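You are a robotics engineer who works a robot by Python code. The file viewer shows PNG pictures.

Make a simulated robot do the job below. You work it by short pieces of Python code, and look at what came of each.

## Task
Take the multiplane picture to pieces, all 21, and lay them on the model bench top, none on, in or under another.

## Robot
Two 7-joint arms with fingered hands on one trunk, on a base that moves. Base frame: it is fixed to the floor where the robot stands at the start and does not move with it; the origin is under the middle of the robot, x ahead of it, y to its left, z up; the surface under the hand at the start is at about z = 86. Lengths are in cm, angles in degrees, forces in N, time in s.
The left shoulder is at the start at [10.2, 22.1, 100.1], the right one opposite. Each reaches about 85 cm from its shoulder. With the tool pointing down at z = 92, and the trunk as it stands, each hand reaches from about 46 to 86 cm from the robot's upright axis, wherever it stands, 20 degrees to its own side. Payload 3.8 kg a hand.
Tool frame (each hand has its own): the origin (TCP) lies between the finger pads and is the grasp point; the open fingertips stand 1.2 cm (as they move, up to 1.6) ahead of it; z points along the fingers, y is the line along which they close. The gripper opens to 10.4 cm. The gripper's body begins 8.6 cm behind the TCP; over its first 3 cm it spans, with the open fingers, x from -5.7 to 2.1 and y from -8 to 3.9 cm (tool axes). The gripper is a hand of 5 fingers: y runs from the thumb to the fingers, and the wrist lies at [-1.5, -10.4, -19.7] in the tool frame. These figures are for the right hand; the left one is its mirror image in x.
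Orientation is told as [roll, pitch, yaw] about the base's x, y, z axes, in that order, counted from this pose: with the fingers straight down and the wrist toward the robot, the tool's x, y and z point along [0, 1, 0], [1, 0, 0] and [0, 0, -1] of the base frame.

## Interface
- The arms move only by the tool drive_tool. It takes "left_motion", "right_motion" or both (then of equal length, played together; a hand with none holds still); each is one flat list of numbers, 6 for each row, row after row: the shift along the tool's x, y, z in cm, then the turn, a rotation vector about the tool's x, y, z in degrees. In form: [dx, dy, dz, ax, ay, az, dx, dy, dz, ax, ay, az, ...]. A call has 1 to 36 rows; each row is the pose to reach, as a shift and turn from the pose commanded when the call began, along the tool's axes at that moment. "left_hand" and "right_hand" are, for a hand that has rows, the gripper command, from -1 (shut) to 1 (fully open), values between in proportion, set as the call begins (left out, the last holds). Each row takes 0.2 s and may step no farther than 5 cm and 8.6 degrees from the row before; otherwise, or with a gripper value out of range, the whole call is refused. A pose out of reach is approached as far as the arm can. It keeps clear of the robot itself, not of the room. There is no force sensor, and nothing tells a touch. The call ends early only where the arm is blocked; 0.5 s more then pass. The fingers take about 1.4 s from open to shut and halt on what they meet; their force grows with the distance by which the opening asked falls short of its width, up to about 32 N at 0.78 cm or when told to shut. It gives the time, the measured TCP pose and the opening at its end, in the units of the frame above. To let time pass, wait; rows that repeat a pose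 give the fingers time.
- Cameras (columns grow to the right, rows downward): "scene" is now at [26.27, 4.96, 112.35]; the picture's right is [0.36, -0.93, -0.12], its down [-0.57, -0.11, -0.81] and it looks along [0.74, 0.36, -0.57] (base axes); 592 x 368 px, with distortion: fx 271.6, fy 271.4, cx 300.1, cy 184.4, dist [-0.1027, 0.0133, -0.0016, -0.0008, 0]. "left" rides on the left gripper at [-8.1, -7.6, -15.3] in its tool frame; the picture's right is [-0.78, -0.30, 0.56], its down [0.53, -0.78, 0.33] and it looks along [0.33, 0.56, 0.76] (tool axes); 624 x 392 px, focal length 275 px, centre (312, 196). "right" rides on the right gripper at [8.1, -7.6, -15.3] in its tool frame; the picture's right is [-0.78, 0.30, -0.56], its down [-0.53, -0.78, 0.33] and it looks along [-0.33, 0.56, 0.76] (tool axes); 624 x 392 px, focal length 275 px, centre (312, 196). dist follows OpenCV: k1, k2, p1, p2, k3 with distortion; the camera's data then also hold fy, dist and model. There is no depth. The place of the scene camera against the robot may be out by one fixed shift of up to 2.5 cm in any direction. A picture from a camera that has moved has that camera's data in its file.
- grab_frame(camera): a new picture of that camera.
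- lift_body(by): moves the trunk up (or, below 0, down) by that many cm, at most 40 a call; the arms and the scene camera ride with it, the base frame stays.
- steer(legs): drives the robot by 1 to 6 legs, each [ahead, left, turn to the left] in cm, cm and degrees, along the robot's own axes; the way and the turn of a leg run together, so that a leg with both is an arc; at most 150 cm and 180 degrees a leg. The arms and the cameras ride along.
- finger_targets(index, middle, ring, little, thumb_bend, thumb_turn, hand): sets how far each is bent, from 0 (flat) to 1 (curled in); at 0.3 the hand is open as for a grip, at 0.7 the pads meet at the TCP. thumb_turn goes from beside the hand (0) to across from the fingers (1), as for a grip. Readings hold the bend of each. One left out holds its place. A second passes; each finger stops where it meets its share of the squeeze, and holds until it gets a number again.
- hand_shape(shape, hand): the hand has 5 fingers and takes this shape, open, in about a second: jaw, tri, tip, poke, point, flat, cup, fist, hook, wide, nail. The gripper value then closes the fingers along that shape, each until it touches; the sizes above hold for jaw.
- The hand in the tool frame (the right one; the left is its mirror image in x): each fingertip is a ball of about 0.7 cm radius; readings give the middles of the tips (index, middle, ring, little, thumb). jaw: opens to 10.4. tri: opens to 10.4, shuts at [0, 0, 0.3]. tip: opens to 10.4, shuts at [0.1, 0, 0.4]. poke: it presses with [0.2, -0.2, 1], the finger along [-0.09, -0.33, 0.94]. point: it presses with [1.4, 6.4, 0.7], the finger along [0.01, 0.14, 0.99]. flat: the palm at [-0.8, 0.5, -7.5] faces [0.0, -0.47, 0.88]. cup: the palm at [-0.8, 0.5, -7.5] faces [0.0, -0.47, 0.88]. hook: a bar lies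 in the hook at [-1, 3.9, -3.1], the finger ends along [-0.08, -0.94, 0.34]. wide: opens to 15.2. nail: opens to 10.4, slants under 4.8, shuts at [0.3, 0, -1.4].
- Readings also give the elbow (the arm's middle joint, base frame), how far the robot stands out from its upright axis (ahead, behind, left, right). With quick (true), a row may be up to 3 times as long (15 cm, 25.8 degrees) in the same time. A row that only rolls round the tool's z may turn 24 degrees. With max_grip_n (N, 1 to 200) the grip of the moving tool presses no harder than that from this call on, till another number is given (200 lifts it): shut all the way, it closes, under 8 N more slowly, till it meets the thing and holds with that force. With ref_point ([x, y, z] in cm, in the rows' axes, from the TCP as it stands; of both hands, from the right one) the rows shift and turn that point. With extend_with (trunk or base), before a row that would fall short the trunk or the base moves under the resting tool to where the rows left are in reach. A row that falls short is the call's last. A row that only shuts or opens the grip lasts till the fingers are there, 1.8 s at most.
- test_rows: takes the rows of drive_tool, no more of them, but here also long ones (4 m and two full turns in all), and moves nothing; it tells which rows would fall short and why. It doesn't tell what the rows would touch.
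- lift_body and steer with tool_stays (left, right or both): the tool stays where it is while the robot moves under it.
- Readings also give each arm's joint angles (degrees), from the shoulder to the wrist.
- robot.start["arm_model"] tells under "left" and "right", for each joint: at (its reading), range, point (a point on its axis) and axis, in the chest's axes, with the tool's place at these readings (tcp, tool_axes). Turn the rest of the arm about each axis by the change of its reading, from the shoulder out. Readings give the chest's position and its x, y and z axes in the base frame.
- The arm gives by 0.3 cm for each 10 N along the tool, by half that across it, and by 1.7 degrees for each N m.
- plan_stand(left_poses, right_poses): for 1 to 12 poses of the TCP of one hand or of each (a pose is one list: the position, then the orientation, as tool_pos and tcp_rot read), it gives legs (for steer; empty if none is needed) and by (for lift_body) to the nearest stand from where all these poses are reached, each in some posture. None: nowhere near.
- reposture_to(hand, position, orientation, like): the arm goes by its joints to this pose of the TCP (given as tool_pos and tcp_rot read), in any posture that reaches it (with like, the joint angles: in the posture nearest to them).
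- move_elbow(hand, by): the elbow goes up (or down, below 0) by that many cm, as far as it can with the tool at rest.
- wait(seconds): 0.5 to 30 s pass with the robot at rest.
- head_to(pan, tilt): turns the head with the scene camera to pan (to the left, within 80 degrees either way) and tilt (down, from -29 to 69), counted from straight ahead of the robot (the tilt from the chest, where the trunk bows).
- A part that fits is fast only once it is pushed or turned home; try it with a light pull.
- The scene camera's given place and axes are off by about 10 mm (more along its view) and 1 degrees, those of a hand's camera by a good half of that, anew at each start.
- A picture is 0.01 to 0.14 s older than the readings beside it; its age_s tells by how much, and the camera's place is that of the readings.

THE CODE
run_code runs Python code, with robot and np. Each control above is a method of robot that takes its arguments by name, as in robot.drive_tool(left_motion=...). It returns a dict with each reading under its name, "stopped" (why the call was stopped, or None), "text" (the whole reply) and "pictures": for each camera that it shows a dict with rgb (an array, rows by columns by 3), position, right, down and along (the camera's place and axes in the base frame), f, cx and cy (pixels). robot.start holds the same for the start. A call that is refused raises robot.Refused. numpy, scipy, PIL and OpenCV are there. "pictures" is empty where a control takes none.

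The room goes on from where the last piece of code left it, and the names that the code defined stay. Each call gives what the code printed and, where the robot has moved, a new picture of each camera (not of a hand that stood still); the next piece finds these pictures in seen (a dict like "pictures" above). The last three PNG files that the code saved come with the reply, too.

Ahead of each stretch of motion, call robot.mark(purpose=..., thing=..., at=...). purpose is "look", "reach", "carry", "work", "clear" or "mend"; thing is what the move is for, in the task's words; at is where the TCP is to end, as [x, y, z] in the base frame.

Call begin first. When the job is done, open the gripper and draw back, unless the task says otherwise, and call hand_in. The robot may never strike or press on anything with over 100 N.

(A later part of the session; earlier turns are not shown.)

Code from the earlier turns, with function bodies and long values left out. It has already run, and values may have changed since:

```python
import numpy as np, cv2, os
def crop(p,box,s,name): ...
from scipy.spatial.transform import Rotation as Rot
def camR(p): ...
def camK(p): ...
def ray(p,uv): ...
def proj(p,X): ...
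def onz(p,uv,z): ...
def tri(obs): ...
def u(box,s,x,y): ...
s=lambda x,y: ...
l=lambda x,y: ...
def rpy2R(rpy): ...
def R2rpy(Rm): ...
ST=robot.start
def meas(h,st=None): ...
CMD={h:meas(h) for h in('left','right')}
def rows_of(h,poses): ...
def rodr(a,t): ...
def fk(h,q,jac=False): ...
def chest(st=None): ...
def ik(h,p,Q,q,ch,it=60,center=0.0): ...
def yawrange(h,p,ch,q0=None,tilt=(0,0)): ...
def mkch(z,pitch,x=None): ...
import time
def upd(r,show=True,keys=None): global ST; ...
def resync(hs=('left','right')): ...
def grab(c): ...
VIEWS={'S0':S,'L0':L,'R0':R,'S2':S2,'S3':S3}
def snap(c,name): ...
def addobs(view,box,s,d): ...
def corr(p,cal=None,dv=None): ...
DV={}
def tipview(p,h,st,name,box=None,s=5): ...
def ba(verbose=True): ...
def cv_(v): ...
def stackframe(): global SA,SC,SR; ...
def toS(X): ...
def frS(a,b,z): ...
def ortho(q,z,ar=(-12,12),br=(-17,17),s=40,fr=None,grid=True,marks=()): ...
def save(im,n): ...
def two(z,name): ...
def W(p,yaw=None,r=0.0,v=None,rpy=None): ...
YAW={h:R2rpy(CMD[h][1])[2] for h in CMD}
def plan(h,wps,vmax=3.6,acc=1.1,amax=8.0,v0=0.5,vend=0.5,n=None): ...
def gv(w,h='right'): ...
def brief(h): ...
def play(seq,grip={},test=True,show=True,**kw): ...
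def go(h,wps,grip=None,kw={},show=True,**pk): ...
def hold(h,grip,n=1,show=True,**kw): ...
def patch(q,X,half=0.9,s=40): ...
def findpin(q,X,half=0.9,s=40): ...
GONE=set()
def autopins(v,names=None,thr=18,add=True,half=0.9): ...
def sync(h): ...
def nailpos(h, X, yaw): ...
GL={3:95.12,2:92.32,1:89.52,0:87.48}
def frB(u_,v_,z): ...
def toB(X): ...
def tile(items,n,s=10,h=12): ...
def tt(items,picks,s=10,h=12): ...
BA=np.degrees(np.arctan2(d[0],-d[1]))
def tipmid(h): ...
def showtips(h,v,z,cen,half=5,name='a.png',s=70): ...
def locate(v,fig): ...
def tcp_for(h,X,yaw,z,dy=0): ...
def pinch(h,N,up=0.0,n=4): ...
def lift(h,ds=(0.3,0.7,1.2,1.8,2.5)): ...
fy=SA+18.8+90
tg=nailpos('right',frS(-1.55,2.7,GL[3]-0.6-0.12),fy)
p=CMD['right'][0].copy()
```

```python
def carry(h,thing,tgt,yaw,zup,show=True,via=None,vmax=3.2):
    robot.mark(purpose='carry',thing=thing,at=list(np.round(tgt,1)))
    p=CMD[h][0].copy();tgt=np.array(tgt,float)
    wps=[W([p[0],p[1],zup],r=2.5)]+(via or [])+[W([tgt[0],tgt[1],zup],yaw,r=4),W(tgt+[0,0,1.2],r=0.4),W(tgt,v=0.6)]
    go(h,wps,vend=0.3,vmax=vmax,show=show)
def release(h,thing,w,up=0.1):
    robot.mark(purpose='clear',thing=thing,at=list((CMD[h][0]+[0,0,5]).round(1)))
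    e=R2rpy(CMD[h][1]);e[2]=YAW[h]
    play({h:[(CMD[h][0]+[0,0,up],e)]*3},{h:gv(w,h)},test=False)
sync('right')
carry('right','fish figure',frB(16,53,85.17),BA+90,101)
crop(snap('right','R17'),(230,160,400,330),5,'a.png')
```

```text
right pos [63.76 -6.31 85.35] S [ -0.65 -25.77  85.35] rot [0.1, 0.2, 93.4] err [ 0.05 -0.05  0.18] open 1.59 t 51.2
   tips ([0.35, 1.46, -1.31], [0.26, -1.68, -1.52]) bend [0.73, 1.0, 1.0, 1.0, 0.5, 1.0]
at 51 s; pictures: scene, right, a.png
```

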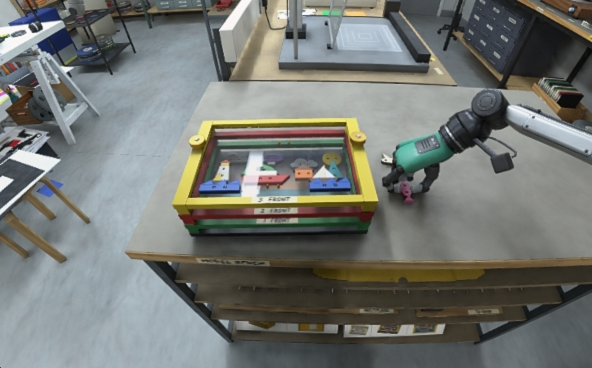

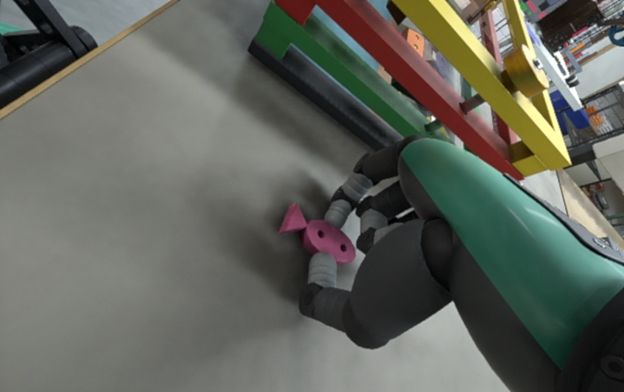

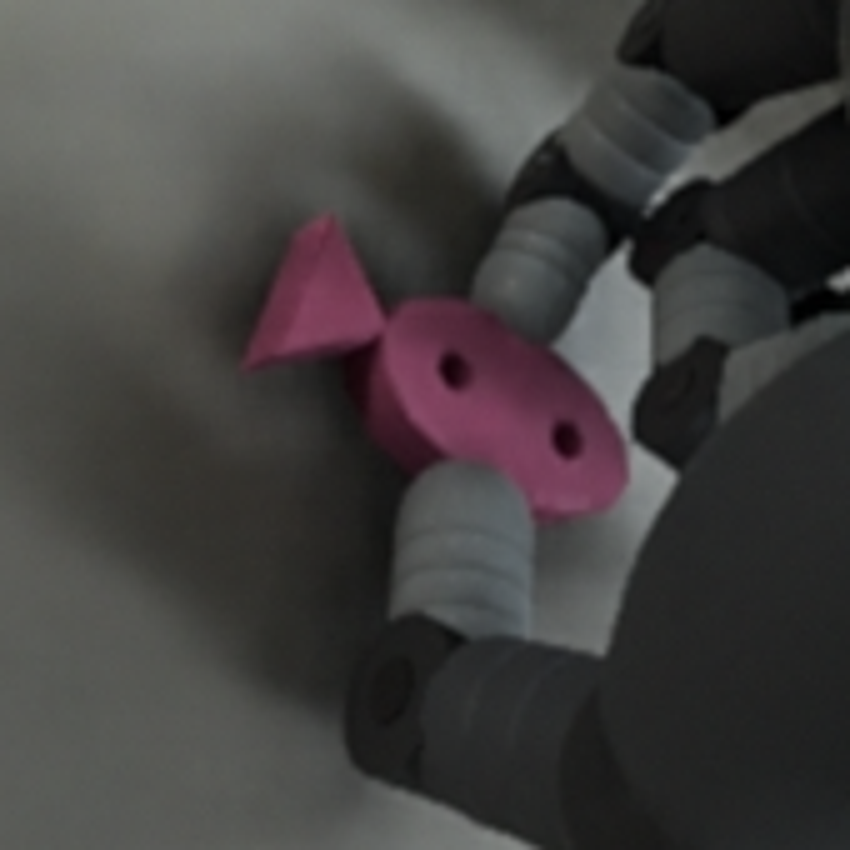

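```python
release('right','fish figure',3.6)
p=CMD['right'][0].copy()
robot.mark(purpose='reach',thing='left wave figure',at=list(frS(-7.45,8.75,96.3).round(1)))
go('right',[W(p+[0,0,3],r=1.5),W([p[0],p[1],103],r=4),W(frS(-7.45,6.5,102.5),SA+90)])
r=upd(robot.hand_shape(shape='tip',hand='right'),False)
sync('right')
go('right',[W(frS(-7.45,8.75,100),SA+90,r=1.5),W(frS(-7.45,8.75,97.9))],grip=gv(7.1))
time.sleep(0.4)
snap('right','R18');print(locate('R18','waveL'));showtips('right','R18',96.05,(-7,9))
```

```text
right pos [63.7  -6.38 85.45] S [ -0.72 -25.84  85.45] rot [0.1, 0.2, 93.4] err [-0.01 -0.12  0.18] open 3.57 t 52.3
   tips ([0.18, 2.51, -1.37], [0.2, -2.58, -1.45]) bend [0.68, 0.97, 0.99, 1.0, 0.47, 1.0]
right pos [ 53.31  25.02 102.43] S [ -7.48   6.54 102.43] rot [0.3, 0.2, 96.7] err [-0.03  0.04 -0.07] open 3.59 t 56.3
   tips ([0.18, 2.51, -1.37], [0.2, -2.58, -1.45]) bend [0.67, 0.93, 0.95, 0.96, 0.46, 1.0]
right pos [53.09 27.31 98.02] S [-7.44  8.84 98.02] rot [-0.2, 0.2, 96.1] err [0.   0.09 0.12] open 6.98 t 58.5
   tips ([-0.07, 3.68, 0.41], [-0.04, -4.04, 0.43]) bend [0.47, 0.95, 0.97, 0.98, 0.41, 1.0]
waveL pin offsets [array([-0.  ,  0.07]), array([0.  , 0.02])]
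[-0.01  0.05  0.  ]
tips in S [array([-7.34, 12.52, 97.6 ]), array([-7.43,  4.8 , 97.6 ])]
at 58 s; pictures: scene, right, a.png
```

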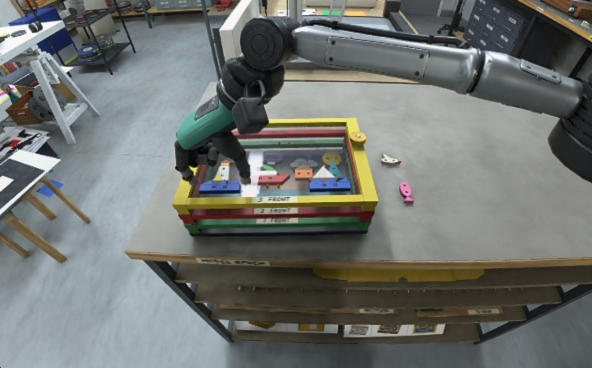

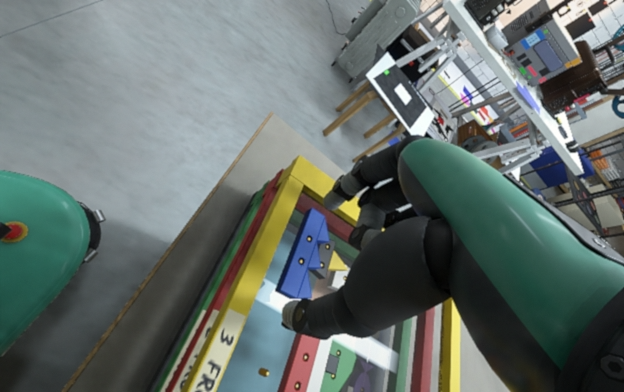

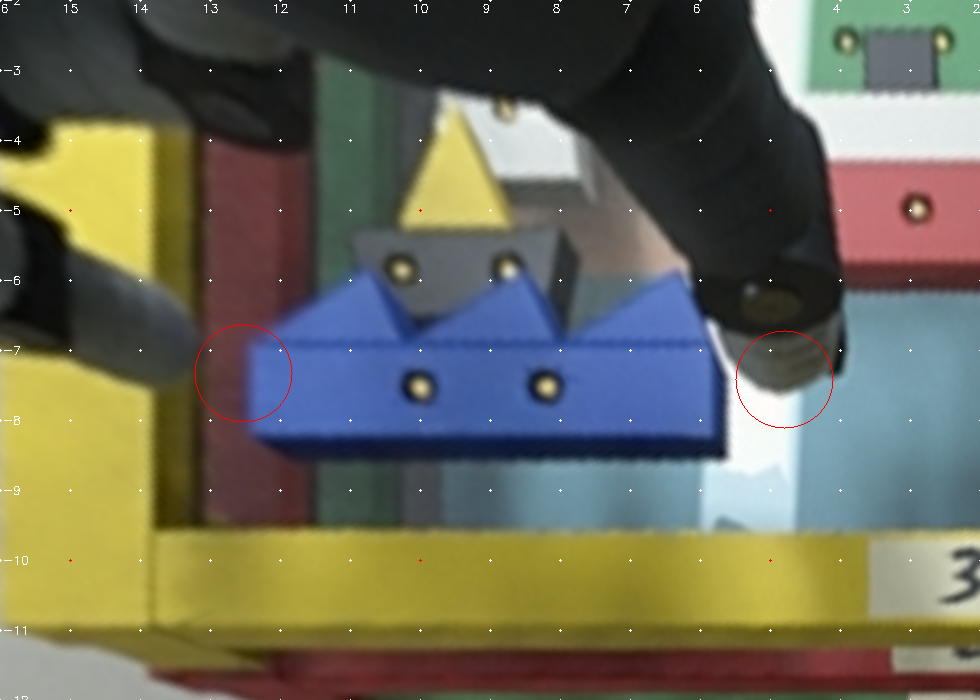

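```python
print(tipview(VIEWS['R18'],'right',ST,'a.png',(260,170,380,345),7))
st10={'right_fingertips':[[-0.06, 3.8, 0.44],[0,0,-5],[0,0,-5],[0,0,-5],[0.06, -3.91, 0.28]]}
print(tipview(VIEWS['R10'],'right',st10,'b.png',(260,170,380,345),7))
print(open('now.json').read()[:1500])
```

```text
[[332.67 206.23]
 [387.74 245.24]
 [419.43 263.11]
 [445.37 273.21]
 [297.21 310.19]]
[[333.97 206.77]
 [377.87 232.79]
 [377.87 232.79]
 [377.87 232.79]
 [299.97 308.98]]
{"scene": "pics/100_scene", "right": "pics/100_right", "left": "pics/100_left"}
at 58 s; pictures: a.png, b.png
```

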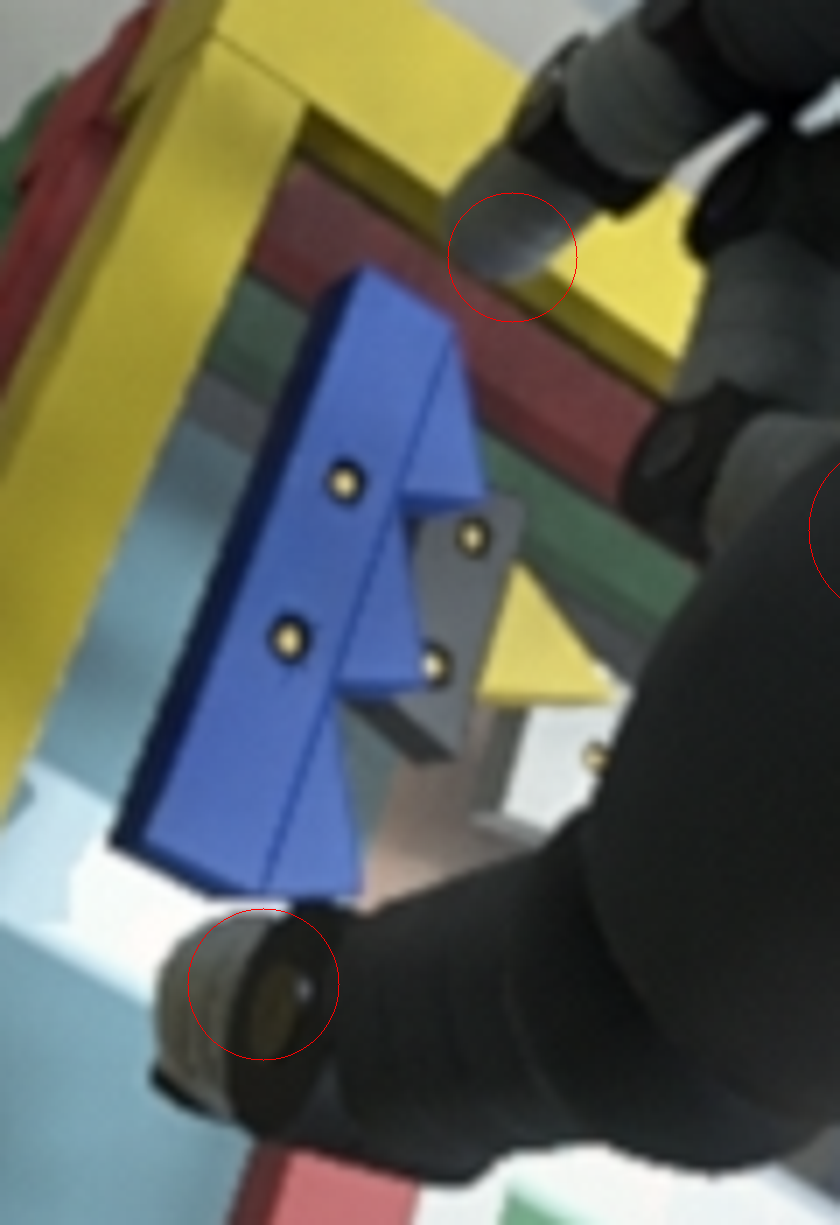

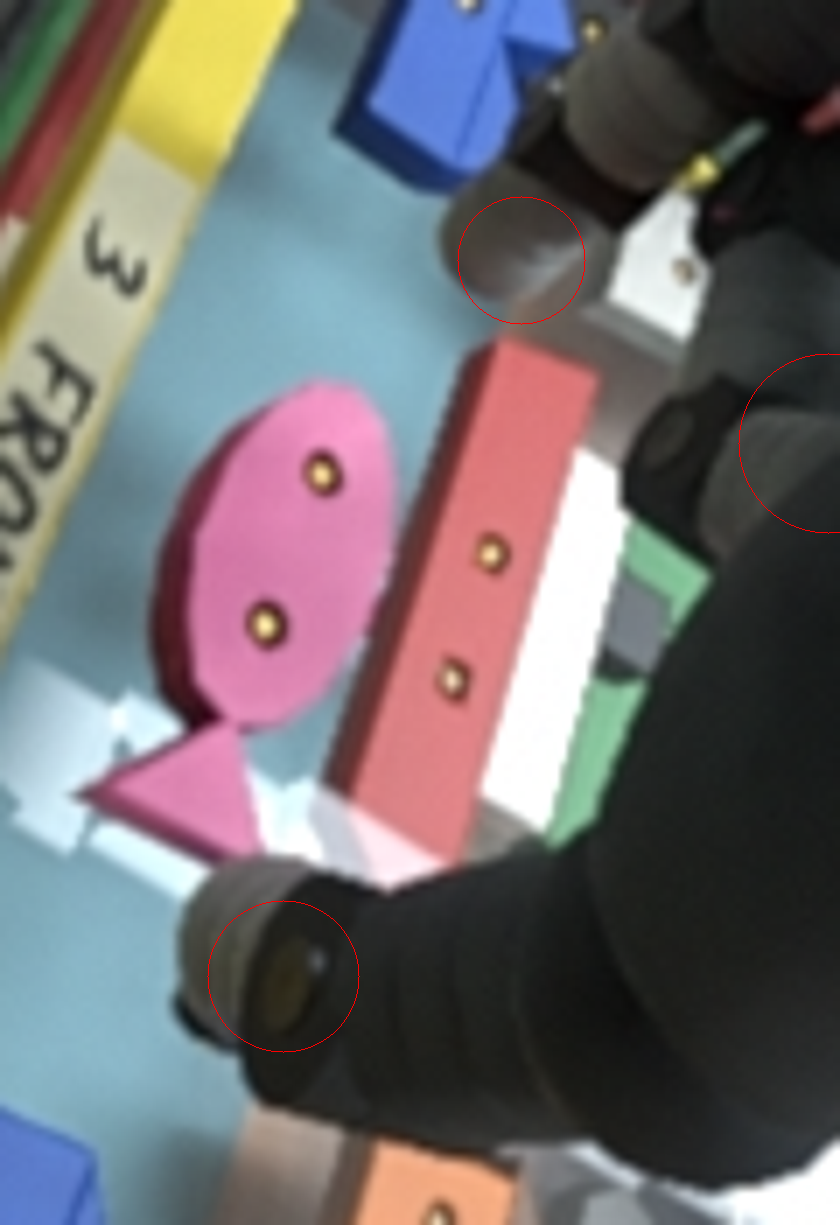

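```python
def cam_tool(h):
    # calibrated hand camera in the tool frame (mean over the views taken so far)
    Ps=[];Rs=[]
    for v,p in VIEWS.items():
        if p.get('cam')==h:
            tp,tR=p['tool'];Rm=camR(p);U,_,Vt=np.linalg.svd(Rm)
            Ps.append(tR.T@(p['position']-tp));Rs.append(tR.T@U@Vt)
    return np.array(Ps),Rot.from_matrix(Rs)
Ps,Rs=cam_tool('right');print(Ps.mean(0),Ps.std(0),np.degrees((Rs*Rs.mean().inv()).magnitude()))
def toolcam(h):
    Ps,Rs=cam_tool(h);M=Rs.mean().as_matrix()
    return corr(dict(cam=h,position=Ps.mean(0),right=M[:,0],down=M[:,1],along=M[:,2],f=275.1,cx=312.,cy=196.))
TC=toolcam('right')
for uv in [u((260,170),7,505,218),u((260,170),7,503,235),u((260,170),7,240,1010),u((260,170),7,262,950)]:
    o,d=ray(TC,uv);print(uv,o+d*(0.4-o[2])/d[2],o+d*(0.-o[0])/d[0])
def intool(v,uv,z):
    p=VIEWS[v];tp,tR=p['tool'];o,d=ray(toolcam(p['cam']),uv);o2=tp+tR@o;d2=tR@d;X=o2+d2*(z-o2[2])/d2[2];return tR.T@(X-tp)
for nm,uv,z in [('wave end front',(368,266),96.1),('wave end back',(456,322),96.1),('inner end front',(145,840),96.1),('rail corner',(305,105),96.0),('rail',(445,195),96.0)]:
    print(nm,intool('R18',u((260,170),7,*uv),z))
```

```text
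[  8.16  -7.63 -15.22] [0.1  0.14 0.06] [0.09 0.17 0.08 0.13 0.17 0.1  0.11 0.21 0.15 0.1  0.09 0.06 0.07 0.13 0.14 0.12 0.11 0.11 0.18]
(331.6428571428571, 200.64285714285714) [0.14 4.08 0.4 ] [0.   4.27 0.66]
(331.3571428571429, 203.07142857142856) [0.1  3.87 0.4 ] [0.   4.01 0.58]
(293.7857142857143, 313.7857142857143) [ 0.11 -4.29  0.4 ] [ 0.   -4.25  0.61]
(296.92857142857144, 305.2142857142857) [ 0.09 -3.79  0.4 ] [ 0.   -3.74  0.58]
wave end front [0.76 3.58 1.9 ]
wave end back [-0.5   3.63  1.91]
inner end front [ 0.79 -3.02  1.93]
rail corner [2.16 4.97 2.  ]
rail [0.13 5.08 2.  ]
at 58 s; pictures: none, as the robot has not moved
```

```python
sync('right')
p=CMD['right'][0]+CMD['right'][1]@np.array([0.0,0.15,0])
go('right',[W([p[0],p[1],97.2],rpy=[0,0,SA+90],r=0.3),W([p[0],p[1],96.12],v=0.4)],vend=0.3,v0=0.3)
time.sleep(0.3)
crop(snap('right','R19'),(260,170,380,345),6,'a.png');crop(snap('scene','S11'),(165,140,275,220),9,'b.png')
```

```text
right pos [53.2  27.35 96.34] S [-7.33  8.87 96.34] rot [-0.3, -0.2, 96.7] err [ 0.13 -0.11  0.22] open 6.83 t 59.8
   tips ([-0.07, 4.12, 0.43], [0.01, -4.41, 0.38]) bend [0.44, 0.93, 0.95, 0.96, 0.42, 1.0]
at 60 s; pictures: scene, right, a.png, b.png
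```

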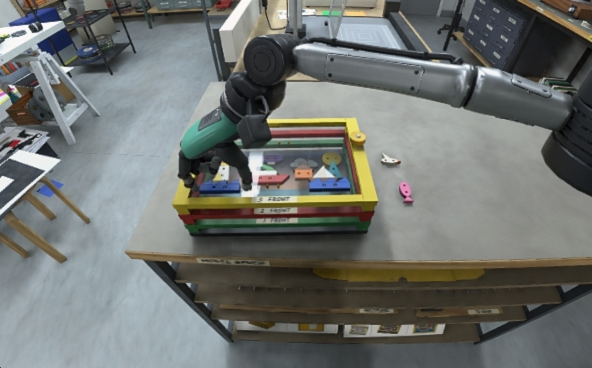

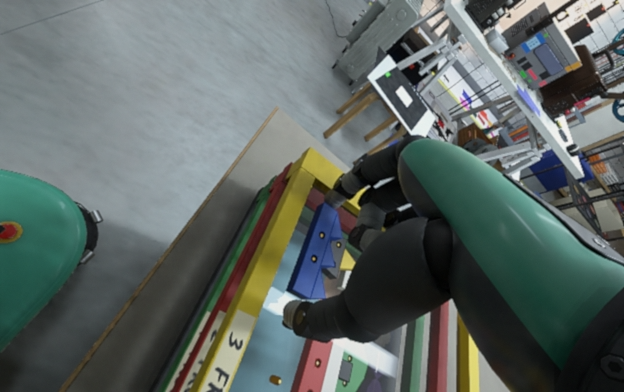

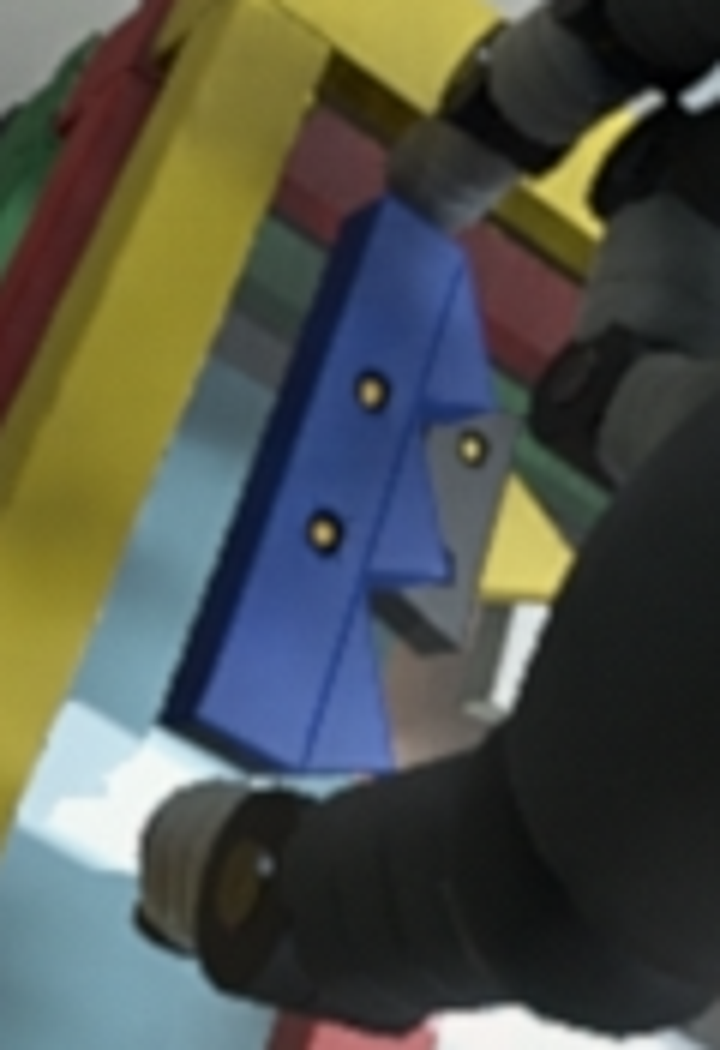

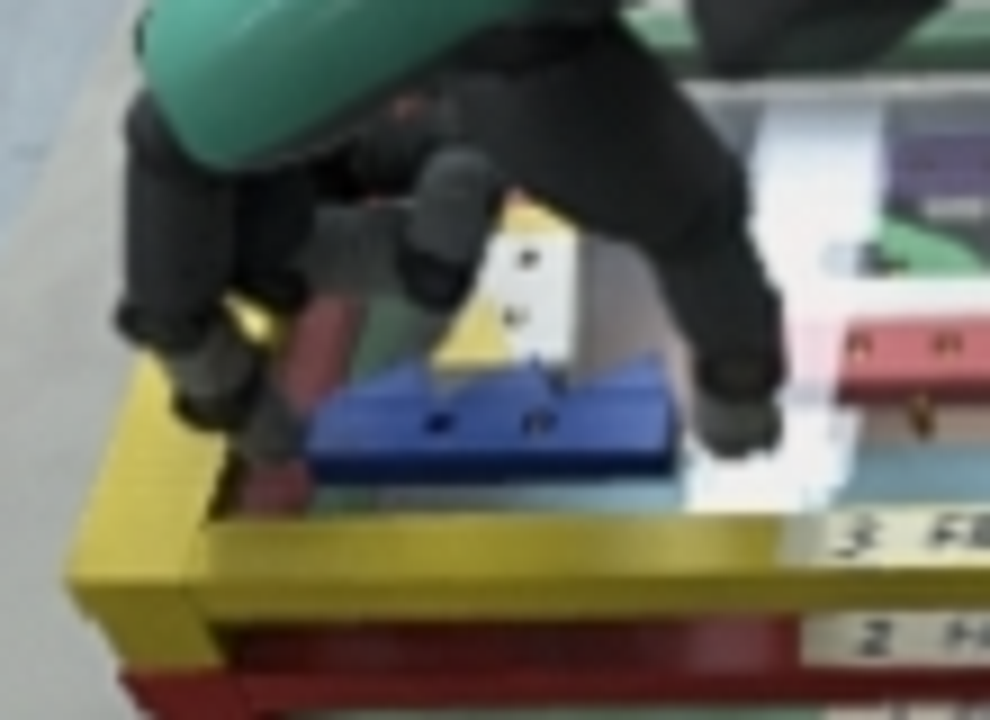

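```python
robot.mark(purpose='work',thing='left wave figure',at=list((CMD['right'][0]+[0,0,2.6]).round(1)))
e=np.array([0,0,YAW['right']]);p=CMD['right'][0]+CMD['right'][1]@np.array([0,0.15,0])+[0,0,0.1]
play({'right':[(p,e)]*4},{'right':-1},test=False,max_grip_n=6)
lift('right',(0.3,0.7,1.3,2.0))
crop(snap('right','R20'),(260,170,380,345),6,'a.png')
```

```text
right pos [53.11 27.54 96.31] S [-7.39  9.07 96.31] rot [-0.3, -0.5, 96.8] err [ 0.05 -0.07  0.09] open 6.18 t 61.1
   tips ([0.02, 3.63, 0.43], [0.04, -4.14, 0.32]) bend [0.47, 0.96, 0.99, 1.0, 0.45, 1.0]
right pos [52.91 27.4  98.23] S [-7.61  8.95 98.23] rot [-0.3, -0.2, 96.7] err [-0.15 -0.21  0.01] open 6.14 t 62.3
   tips ([0.02, 3.63, 0.43], [0.01, -4.0, 0.34]) bend [0.47, 1.0, 1.0, 1.0, 0.45, 1.0]
at 62 s; pictures: scene, right, a.png
```

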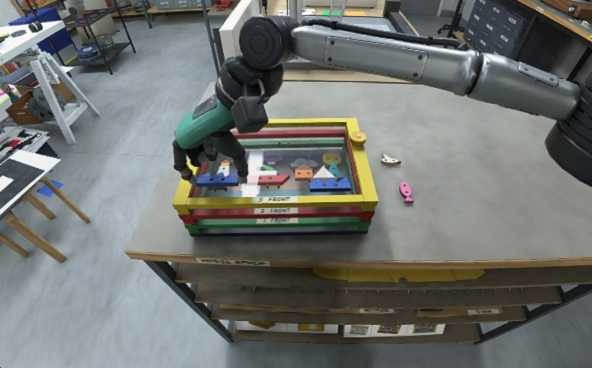

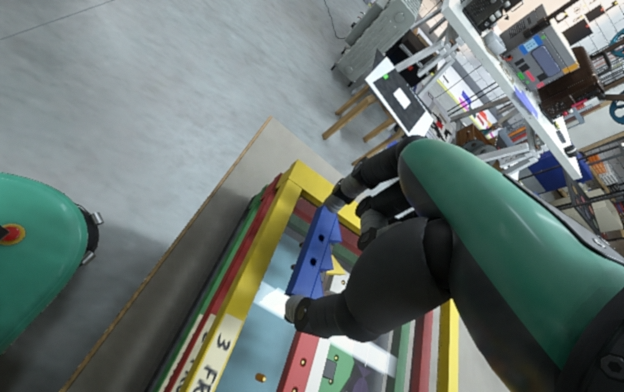

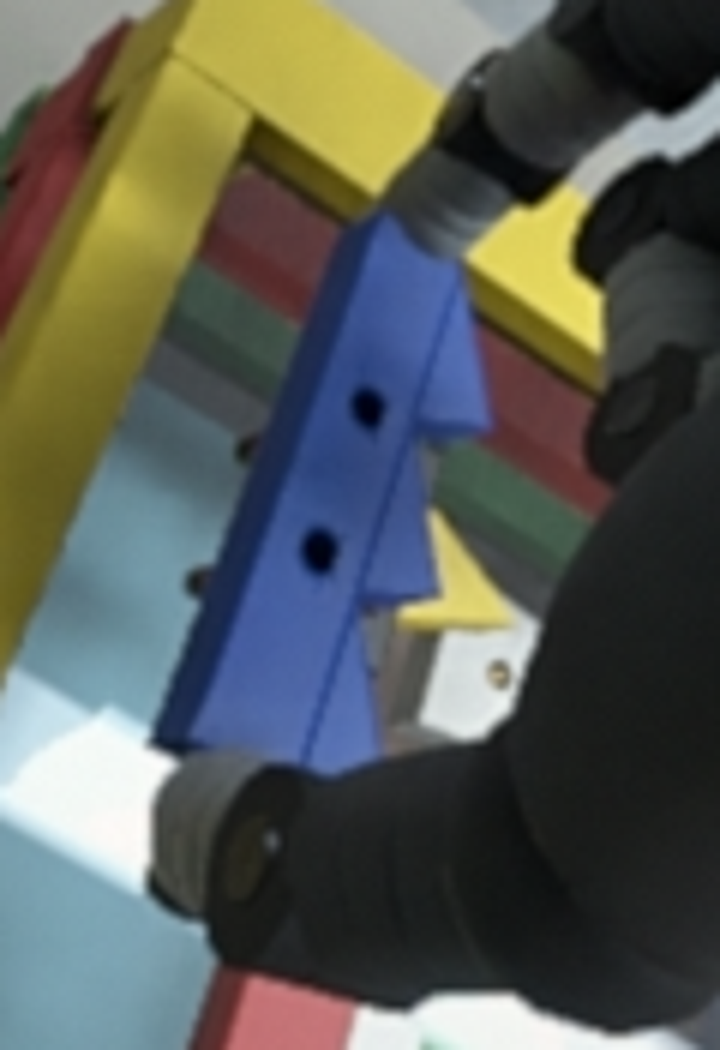

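```python
GONE.add('waveL')
carry('right','left wave figure',frB(4.5,65,86.97),BA+90,101)
crop(snap('right','R21'),(260,170,380,345),5,'b.png')
assert ST['right_opening']>5.5
release('right','left wave figure',7.1)
p=CMD['right'][0].copy()
robot.mark(purpose='reach',thing='right wave figure',at=list(frS(-7.45,-8.62,96.3).round(1)))
go('right',[W(p+[0,0,3],r=1.5),W([p[0],p[1],102],r=5),W(frS(-7.45,-8.62,102),SA+90,r=3),W(frS(-7.45,-8.62,97.9))])
time.sleep(0.4)
snap('right','R22');print(locate('R22','waveR'));crop(VIEWS['R22'],(260,170,380,380),6,'a.png')
```

```text
right pos [ 53.32 -19.07  87.29] S [-12.47 -37.27  87.29] rot [-0.2, -0.4, 93.6] err [ 0.38 -0.15  0.32] open 6.19 t 67.4
   tips ([0.02, 3.63, 0.43], [-0.07, -4.2, 0.26]) bend [0.48, 1.0, 1.0, 1.0, 0.44, 1.0]
right pos [ 53.37 -19.04  87.27] S [-12.42 -37.24  87.27] rot [-0.1, -0.2, 93.5] err [ 0.43 -0.12  0.2 ] open 6.41 t 69.3
   tips ([-0.02, 3.76, 0.41], [0.02, -4.2, 0.23]) bend [0.46, 0.95, 0.97, 0.98, 0.44, 1.0]
right pos [55.14  9.79 97.97] S [-7.39 -8.8  97.97] rot [0.1, -0.3, 96.7] err [ 0.08 -0.17  0.07] open 6.37 t 72.8
   tips ([-0.02, 3.76, 0.41], [0.01, -4.13, 0.3]) bend [0.46, 0.94, 0.96, 0.97, 0.44, 1.0]
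waveR pin offsets []
None
at 73 s; pictures: scene, right, b.png, a.png
```

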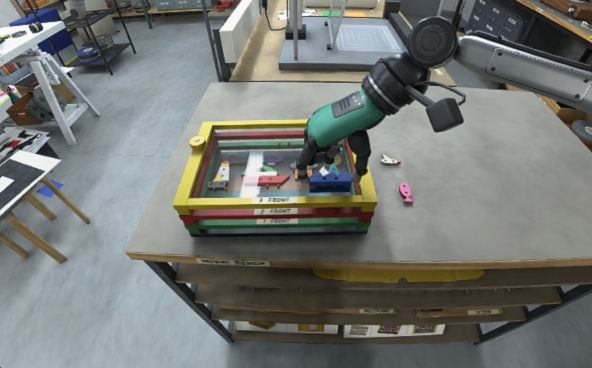

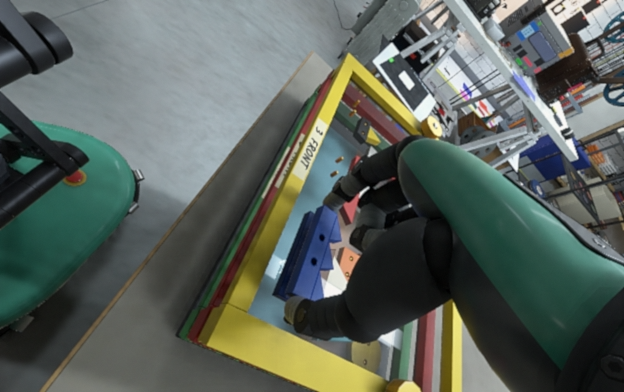

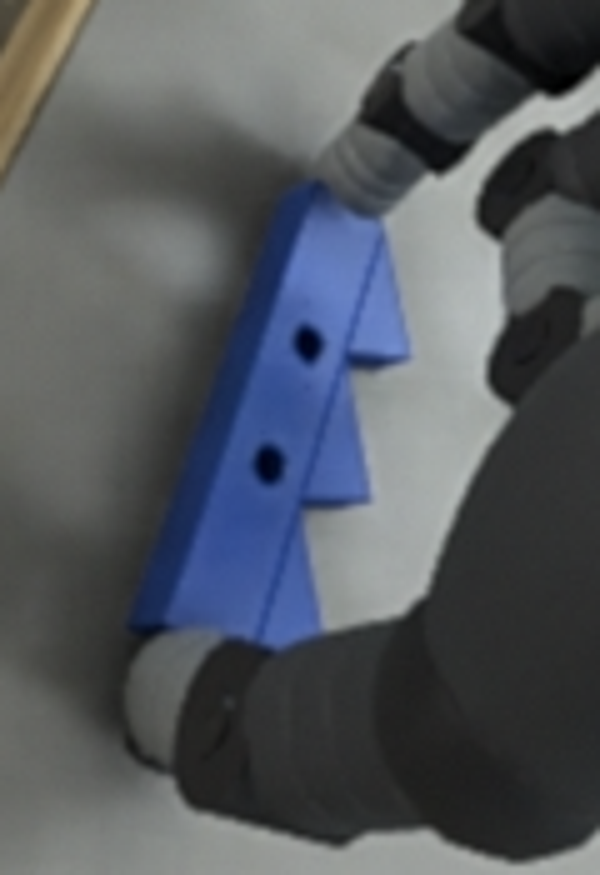

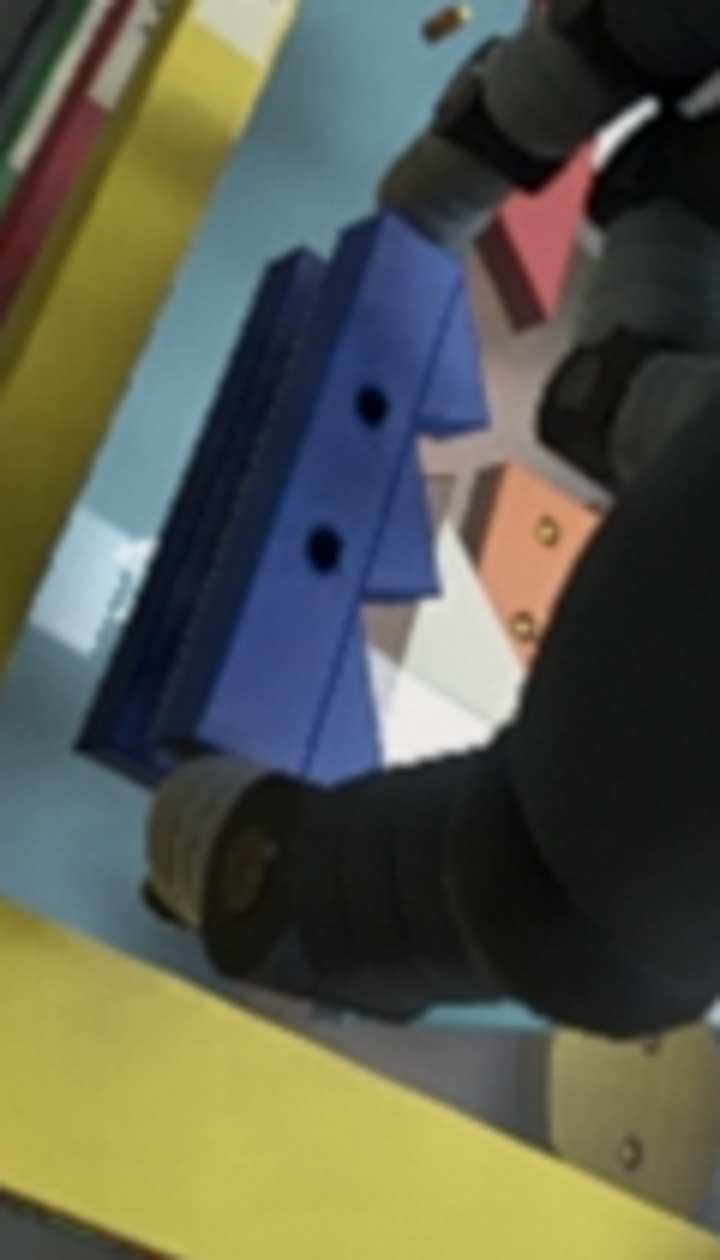

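```python
tgt=frB(4.8,65,87.22)
robot.mark(purpose='mend',thing='left wave figure',at=list(tgt.round(1)))
pinch('right',6,n=2)
p=CMD['right'][0].copy()
go('right',[W([p[0],p[1],101],r=2.5),W([tgt[0],tgt[1],101],BA+90,r=4),W(tgt+[0,0,1.5],r=0.4),W(tgt,v=0.5)],vend=0.25,vmax=3.0)
crop(snap('right','R23'),(260,170,380,345),5,'a.png')
```

```text
right pos [55.14  9.79 97.95] S [-7.39 -8.8  97.95] rot [0.1, -0.3, 96.7] err [ 0.08 -0.17  0.05] open 6.27 t 73.7
   tips ([0.0, 3.57, 0.43], [-0.11, -4.03, 0.24]) bend [0.47, 0.98, 1.0, 1.0, 0.45, 1.0]
right pos [ 53.41 -19.01  87.14] S [-12.37 -37.22  87.14] rot [-0.1, -0.2, 93.6] err [ 0.17 -0.11 -0.08] open 6.15 t 77.8
   tips ([0.0, 3.57, 0.43], [0.06, -3.98, 0.33]) bend [0.47, 1.0, 1.0, 1.0, 0.45, 1.0]
at 78 s; pictures: scene, right, a.png
```

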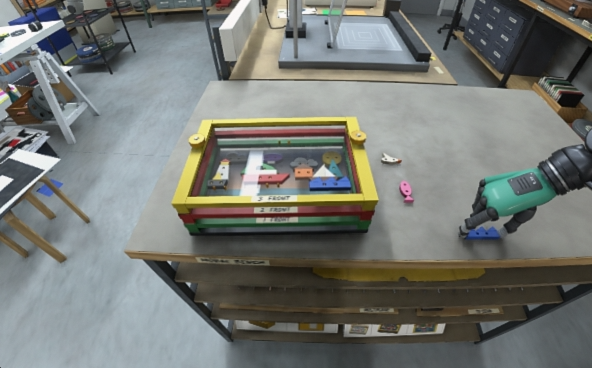

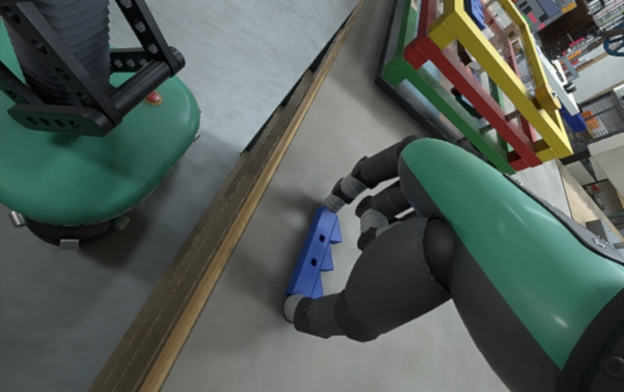

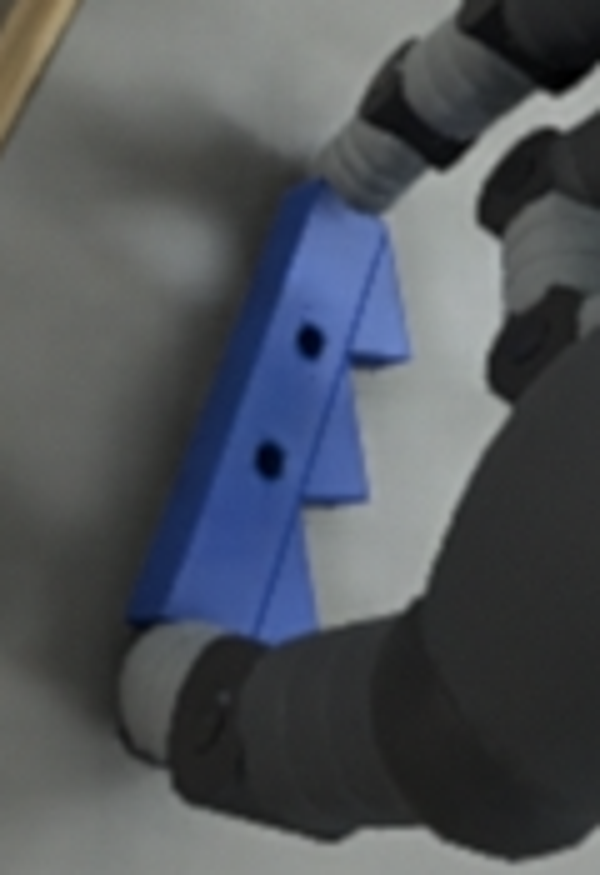

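```python
release('right','left wave figure',8.0,up=0.05)
assert ST['right_opening']>7.3
p=CMD['right'][0].copy()
robot.mark(purpose='reach',thing='right wave figure',at=list(frS(-7.45,-8.62,96.3).round(1)))
seq=plan('right',[W(p+[0,0,3],r=1.5),W([p[0],p[1],102],r=5),W(frS(-7.45,-8.55,102),SA+90,r=3),W(frS(-7.45,-8.55,97.9))])
print(len(seq))
def play2(h,seq,k,g1,g2,**kw):
    play({h:seq[:k]},{} if g1 is None else {h:g1},show=False,**kw);return play({h:seq[k:]},{h:g2},**kw)
a_=plan('right',[W(p+[0,0,3])],vend=1.0);play({'right':a_},show=False)
go('right',[W([p[0],p[1],102],r=5),W(frS(-7.45,-8.55,102),SA+90,r=3),W(frS(-7.45,-8.55,97.9))],grip=gv(7.25),v0=1.0)
time.sleep(0.4)
snap('right','R24');print(locate('R24','waveR'));crop(VIEWS['R24'],(260,170,380,380),6,'a.png')
```

```text
right pos [ 53.42 -19.    87.11] S [-12.36 -37.21  87.11] rot [-0.1, -0.2, 93.6] err [ 0.18 -0.1  -0.16] open 8.05 t 79.5
   tips ([0.01, 4.79, 0.3], [0.03, -4.82, 0.32]) bend [0.39, 0.93, 0.96, 0.97, 0.39, 0.99]
15
right pos [55.2  10.09 97.87] S [-7.3  -8.51 97.87] rot [0.0, -0.2, 96.6] err [ 0.15  0.06 -0.03] open 7.39 t 83.7
   tips ([0.04, 4.3, 0.46], [0.03, -4.43, 0.38]) bend [0.42, 0.93, 0.95, 0.96, 0.41, 1.0]
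waveR pin offsets [array([0.  , 0.03]), array([0., 0.])]
[-0.    0.01  0.  ]
at 84 s; pictures: scene, right, a.png
```

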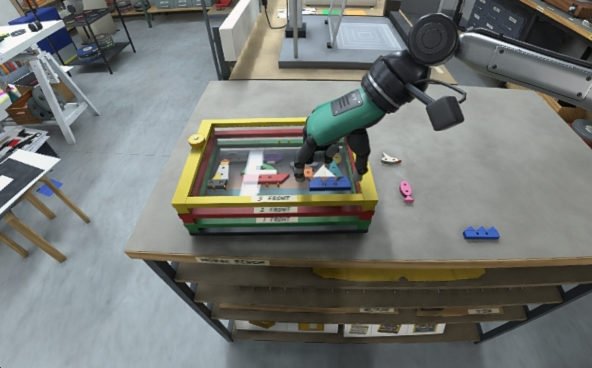

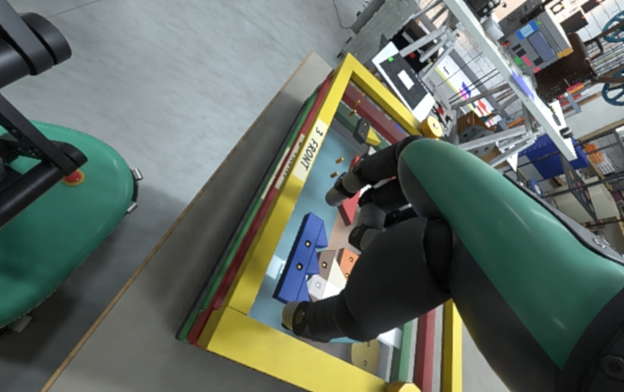

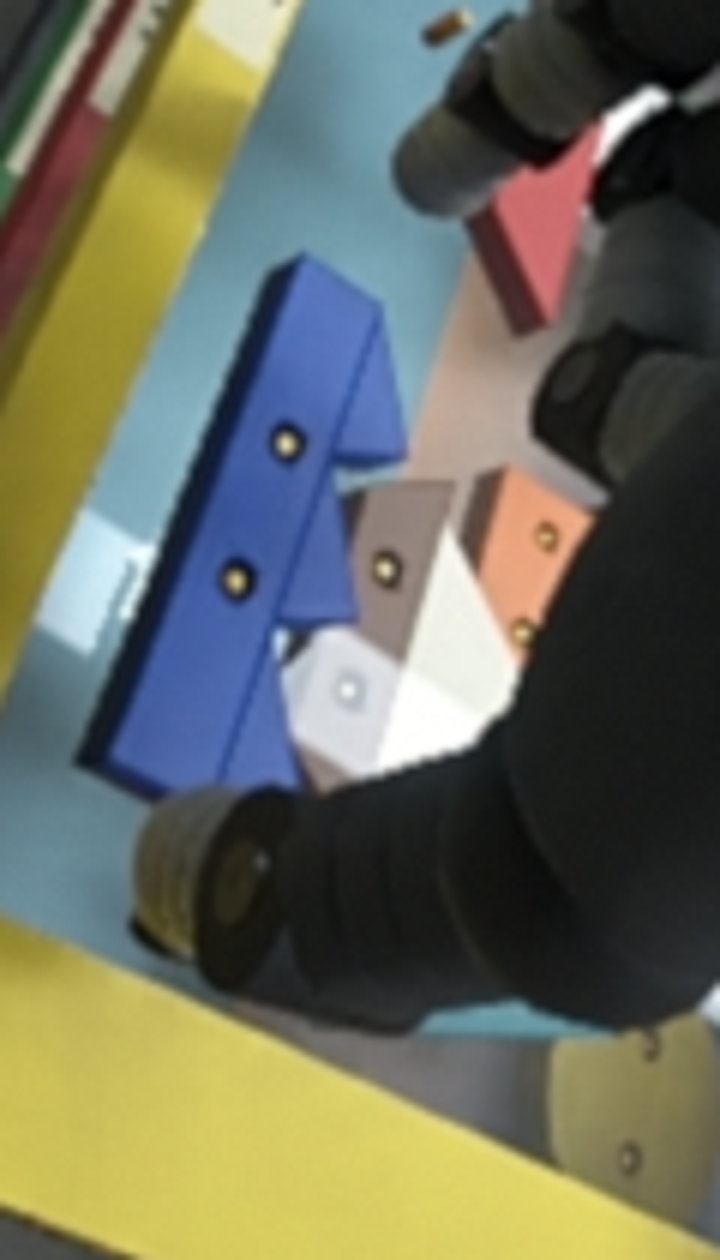

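```python
def relcam(v):
    p=VIEWS[v];tp,tR=p['tool'];t=toolcam(p['cam']);q=dict(p)
    q['position']=tp+tR@t['position']
    for k in('right','down','along'): q[k]=tR@t[k]
    return q
def cv_(v):
    p=VIEWS[v]
    if p['cam']=='scene' or v in DV: return corr(p,dv=DV.get(v))
    return relcam(v)
for nm,uv,z in [('inner front',(304,254),96.1),('inner back',(382,304),96.1),('outer front',(110,757),96.1),('outer back',(215,800),96.1),('rail',(0,915),96.0),('rail',(180,982),96.0)]:
    print(nm,intool('R24',u((260,170),6,*uv),z))
for uv in [u((260,170),6,446,163),u((260,170),6,200,860)]:
    o,d=ray(TC,uv);print(uv,o+d*(0.4-o[2])/d[2])
print(locate('R24','waveR'))
```

```text
inner front [0.85 3.08 1.78]
inner back [-0.43  3.11  1.78]
outer front [ 0.87 -3.46  1.76]
outer back [-0.46 -3.35  1.76]
rail [ 1.33 -5.23  1.85]
rail [-0.81 -5.09  1.85]
(333.8333333333333, 196.66666666666666) [0.07 4.51 0.4 ]
(292.8333333333333, 312.83333333333337) [ 0.19 -4.27  0.4 ]
waveR pin offsets [array([0.08, 0.07]), array([0.1 , 0.05])]
[0.08 0.07 0.  ]
at 84 s; pictures: none, as the robot has not moved
```

```python
sync('right')
p=CMD['right'][0]+CMD['right'][1]@np.array([0.05,0.06,0])
go('right',[W([p[0],p[1],97.2],r=0.3),W([p[0],p[1],96.15],v=0.4)],vend=0.3,v0=0.3)
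assert ST['right_tool_pos'][2]<96.52
robot.mark(purpose='work',thing='right wave figure',at=list((CMD['right'][0]+[0,0,2.2]).round(1)))
e=R2rpy(CMD['right'][1]);p=CMD['right'][0]+CMD['right'][1]@np.array([0,-0.15,0])+[0,0,0.12]
play({'right':[(p,e)]*4},{'right':-1},test=False,max_grip_n=6)
assert ST['right_opening']>5.8
lift('right',(0.3,0.7,1.3,2.0))
crop(snap('right','R25'),(260,170,380,345),6,'a.png')
```

```text
right pos [55.1  10.07 96.2 ] S [-7.4  -8.52 96.2 ] rot [-0.1, -0.2, 96.6] err [-0.04 -0.07  0.05] open 7.39 t 84.8
   tips ([0.04, 4.3, 0.46], [0.03, -4.43, 0.38]) bend [0.42, 0.93, 0.95, 0.96, 0.41, 1.0]
right pos [55.12  9.98 96.44] S [-7.39 -8.61 96.44] rot [-0.1, -0.3, 96.6] err [-0.04 -0.01  0.17] open 6.23 t 86.1
   tips ([0.03, 3.57, 0.39], [-0.02, -4.06, 0.36]) bend [0.47, 0.95, 0.97, 0.99, 0.44, 1.0]
right pos [55.08  9.79 98.3 ] S [-7.45 -8.79 98.3 ] rot [-0.1, -0.2, 96.6] err [-0.08 -0.2   0.03] open 6.21 t 87.3
   tips ([0.03, 3.57, 0.39], [-0.02, -4.06, 0.36]) bend [0.47, 1.0, 1.0, 1.0, 0.45, 1.0]
at 87 s; pictures: scene, right, a.png
```

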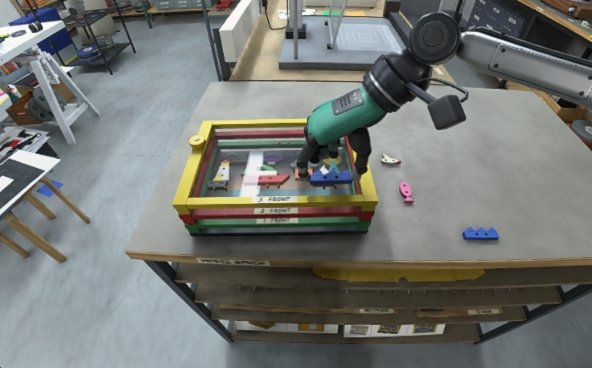

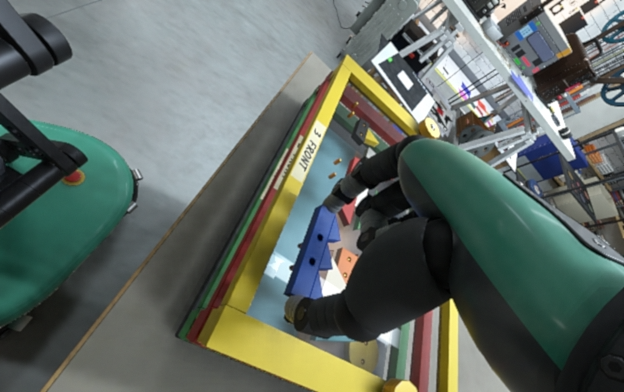

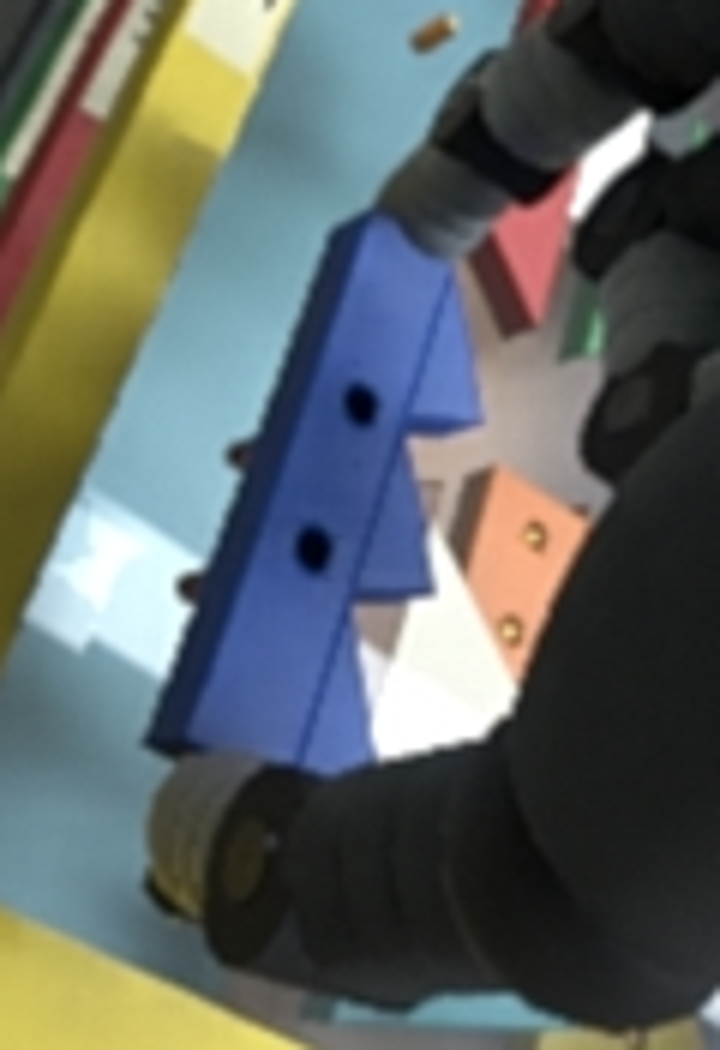

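```python
GONE.add('waveR')
carry('right','right wave figure',frB(4.8,54,87.15),BA+90,101)
release('right','right wave figure',8.0,up=0.08)
time.sleep(0.3)
snap('right','R26')
crop(VIEWS['R26'],(400,0,624,200),5,'a.png');crop(VIEWS['R17'],(400,0,624,200),5,'b.png')
```

```text
right pos [52.58 -8.12 87.18] S [-11.96 -26.3   87.18] rot [0.1, 0.2, 93.4] err [-0.01 -0.2   0.03] open 6.22 t 90.4
   tips ([0.03, 3.57, 0.39], [0.01, -3.97, 0.32]) bend [0.47, 1.0, 1.0, 1.0, 0.45, 1.0]
right pos [52.61 -8.12 87.21] S [-11.93 -26.31  87.21] rot [0.1, 0.2, 93.4] err [ 0.02 -0.2  -0.02] open 8.15 t 92.3
   tips ([-0.07, 4.67, 0.44], [-0.02, -4.82, 0.32]) bend [0.39, 0.93, 0.95, 0.97, 0.39, 0.99]
at 92 s; pictures: scene, right, a.png, b.png
```

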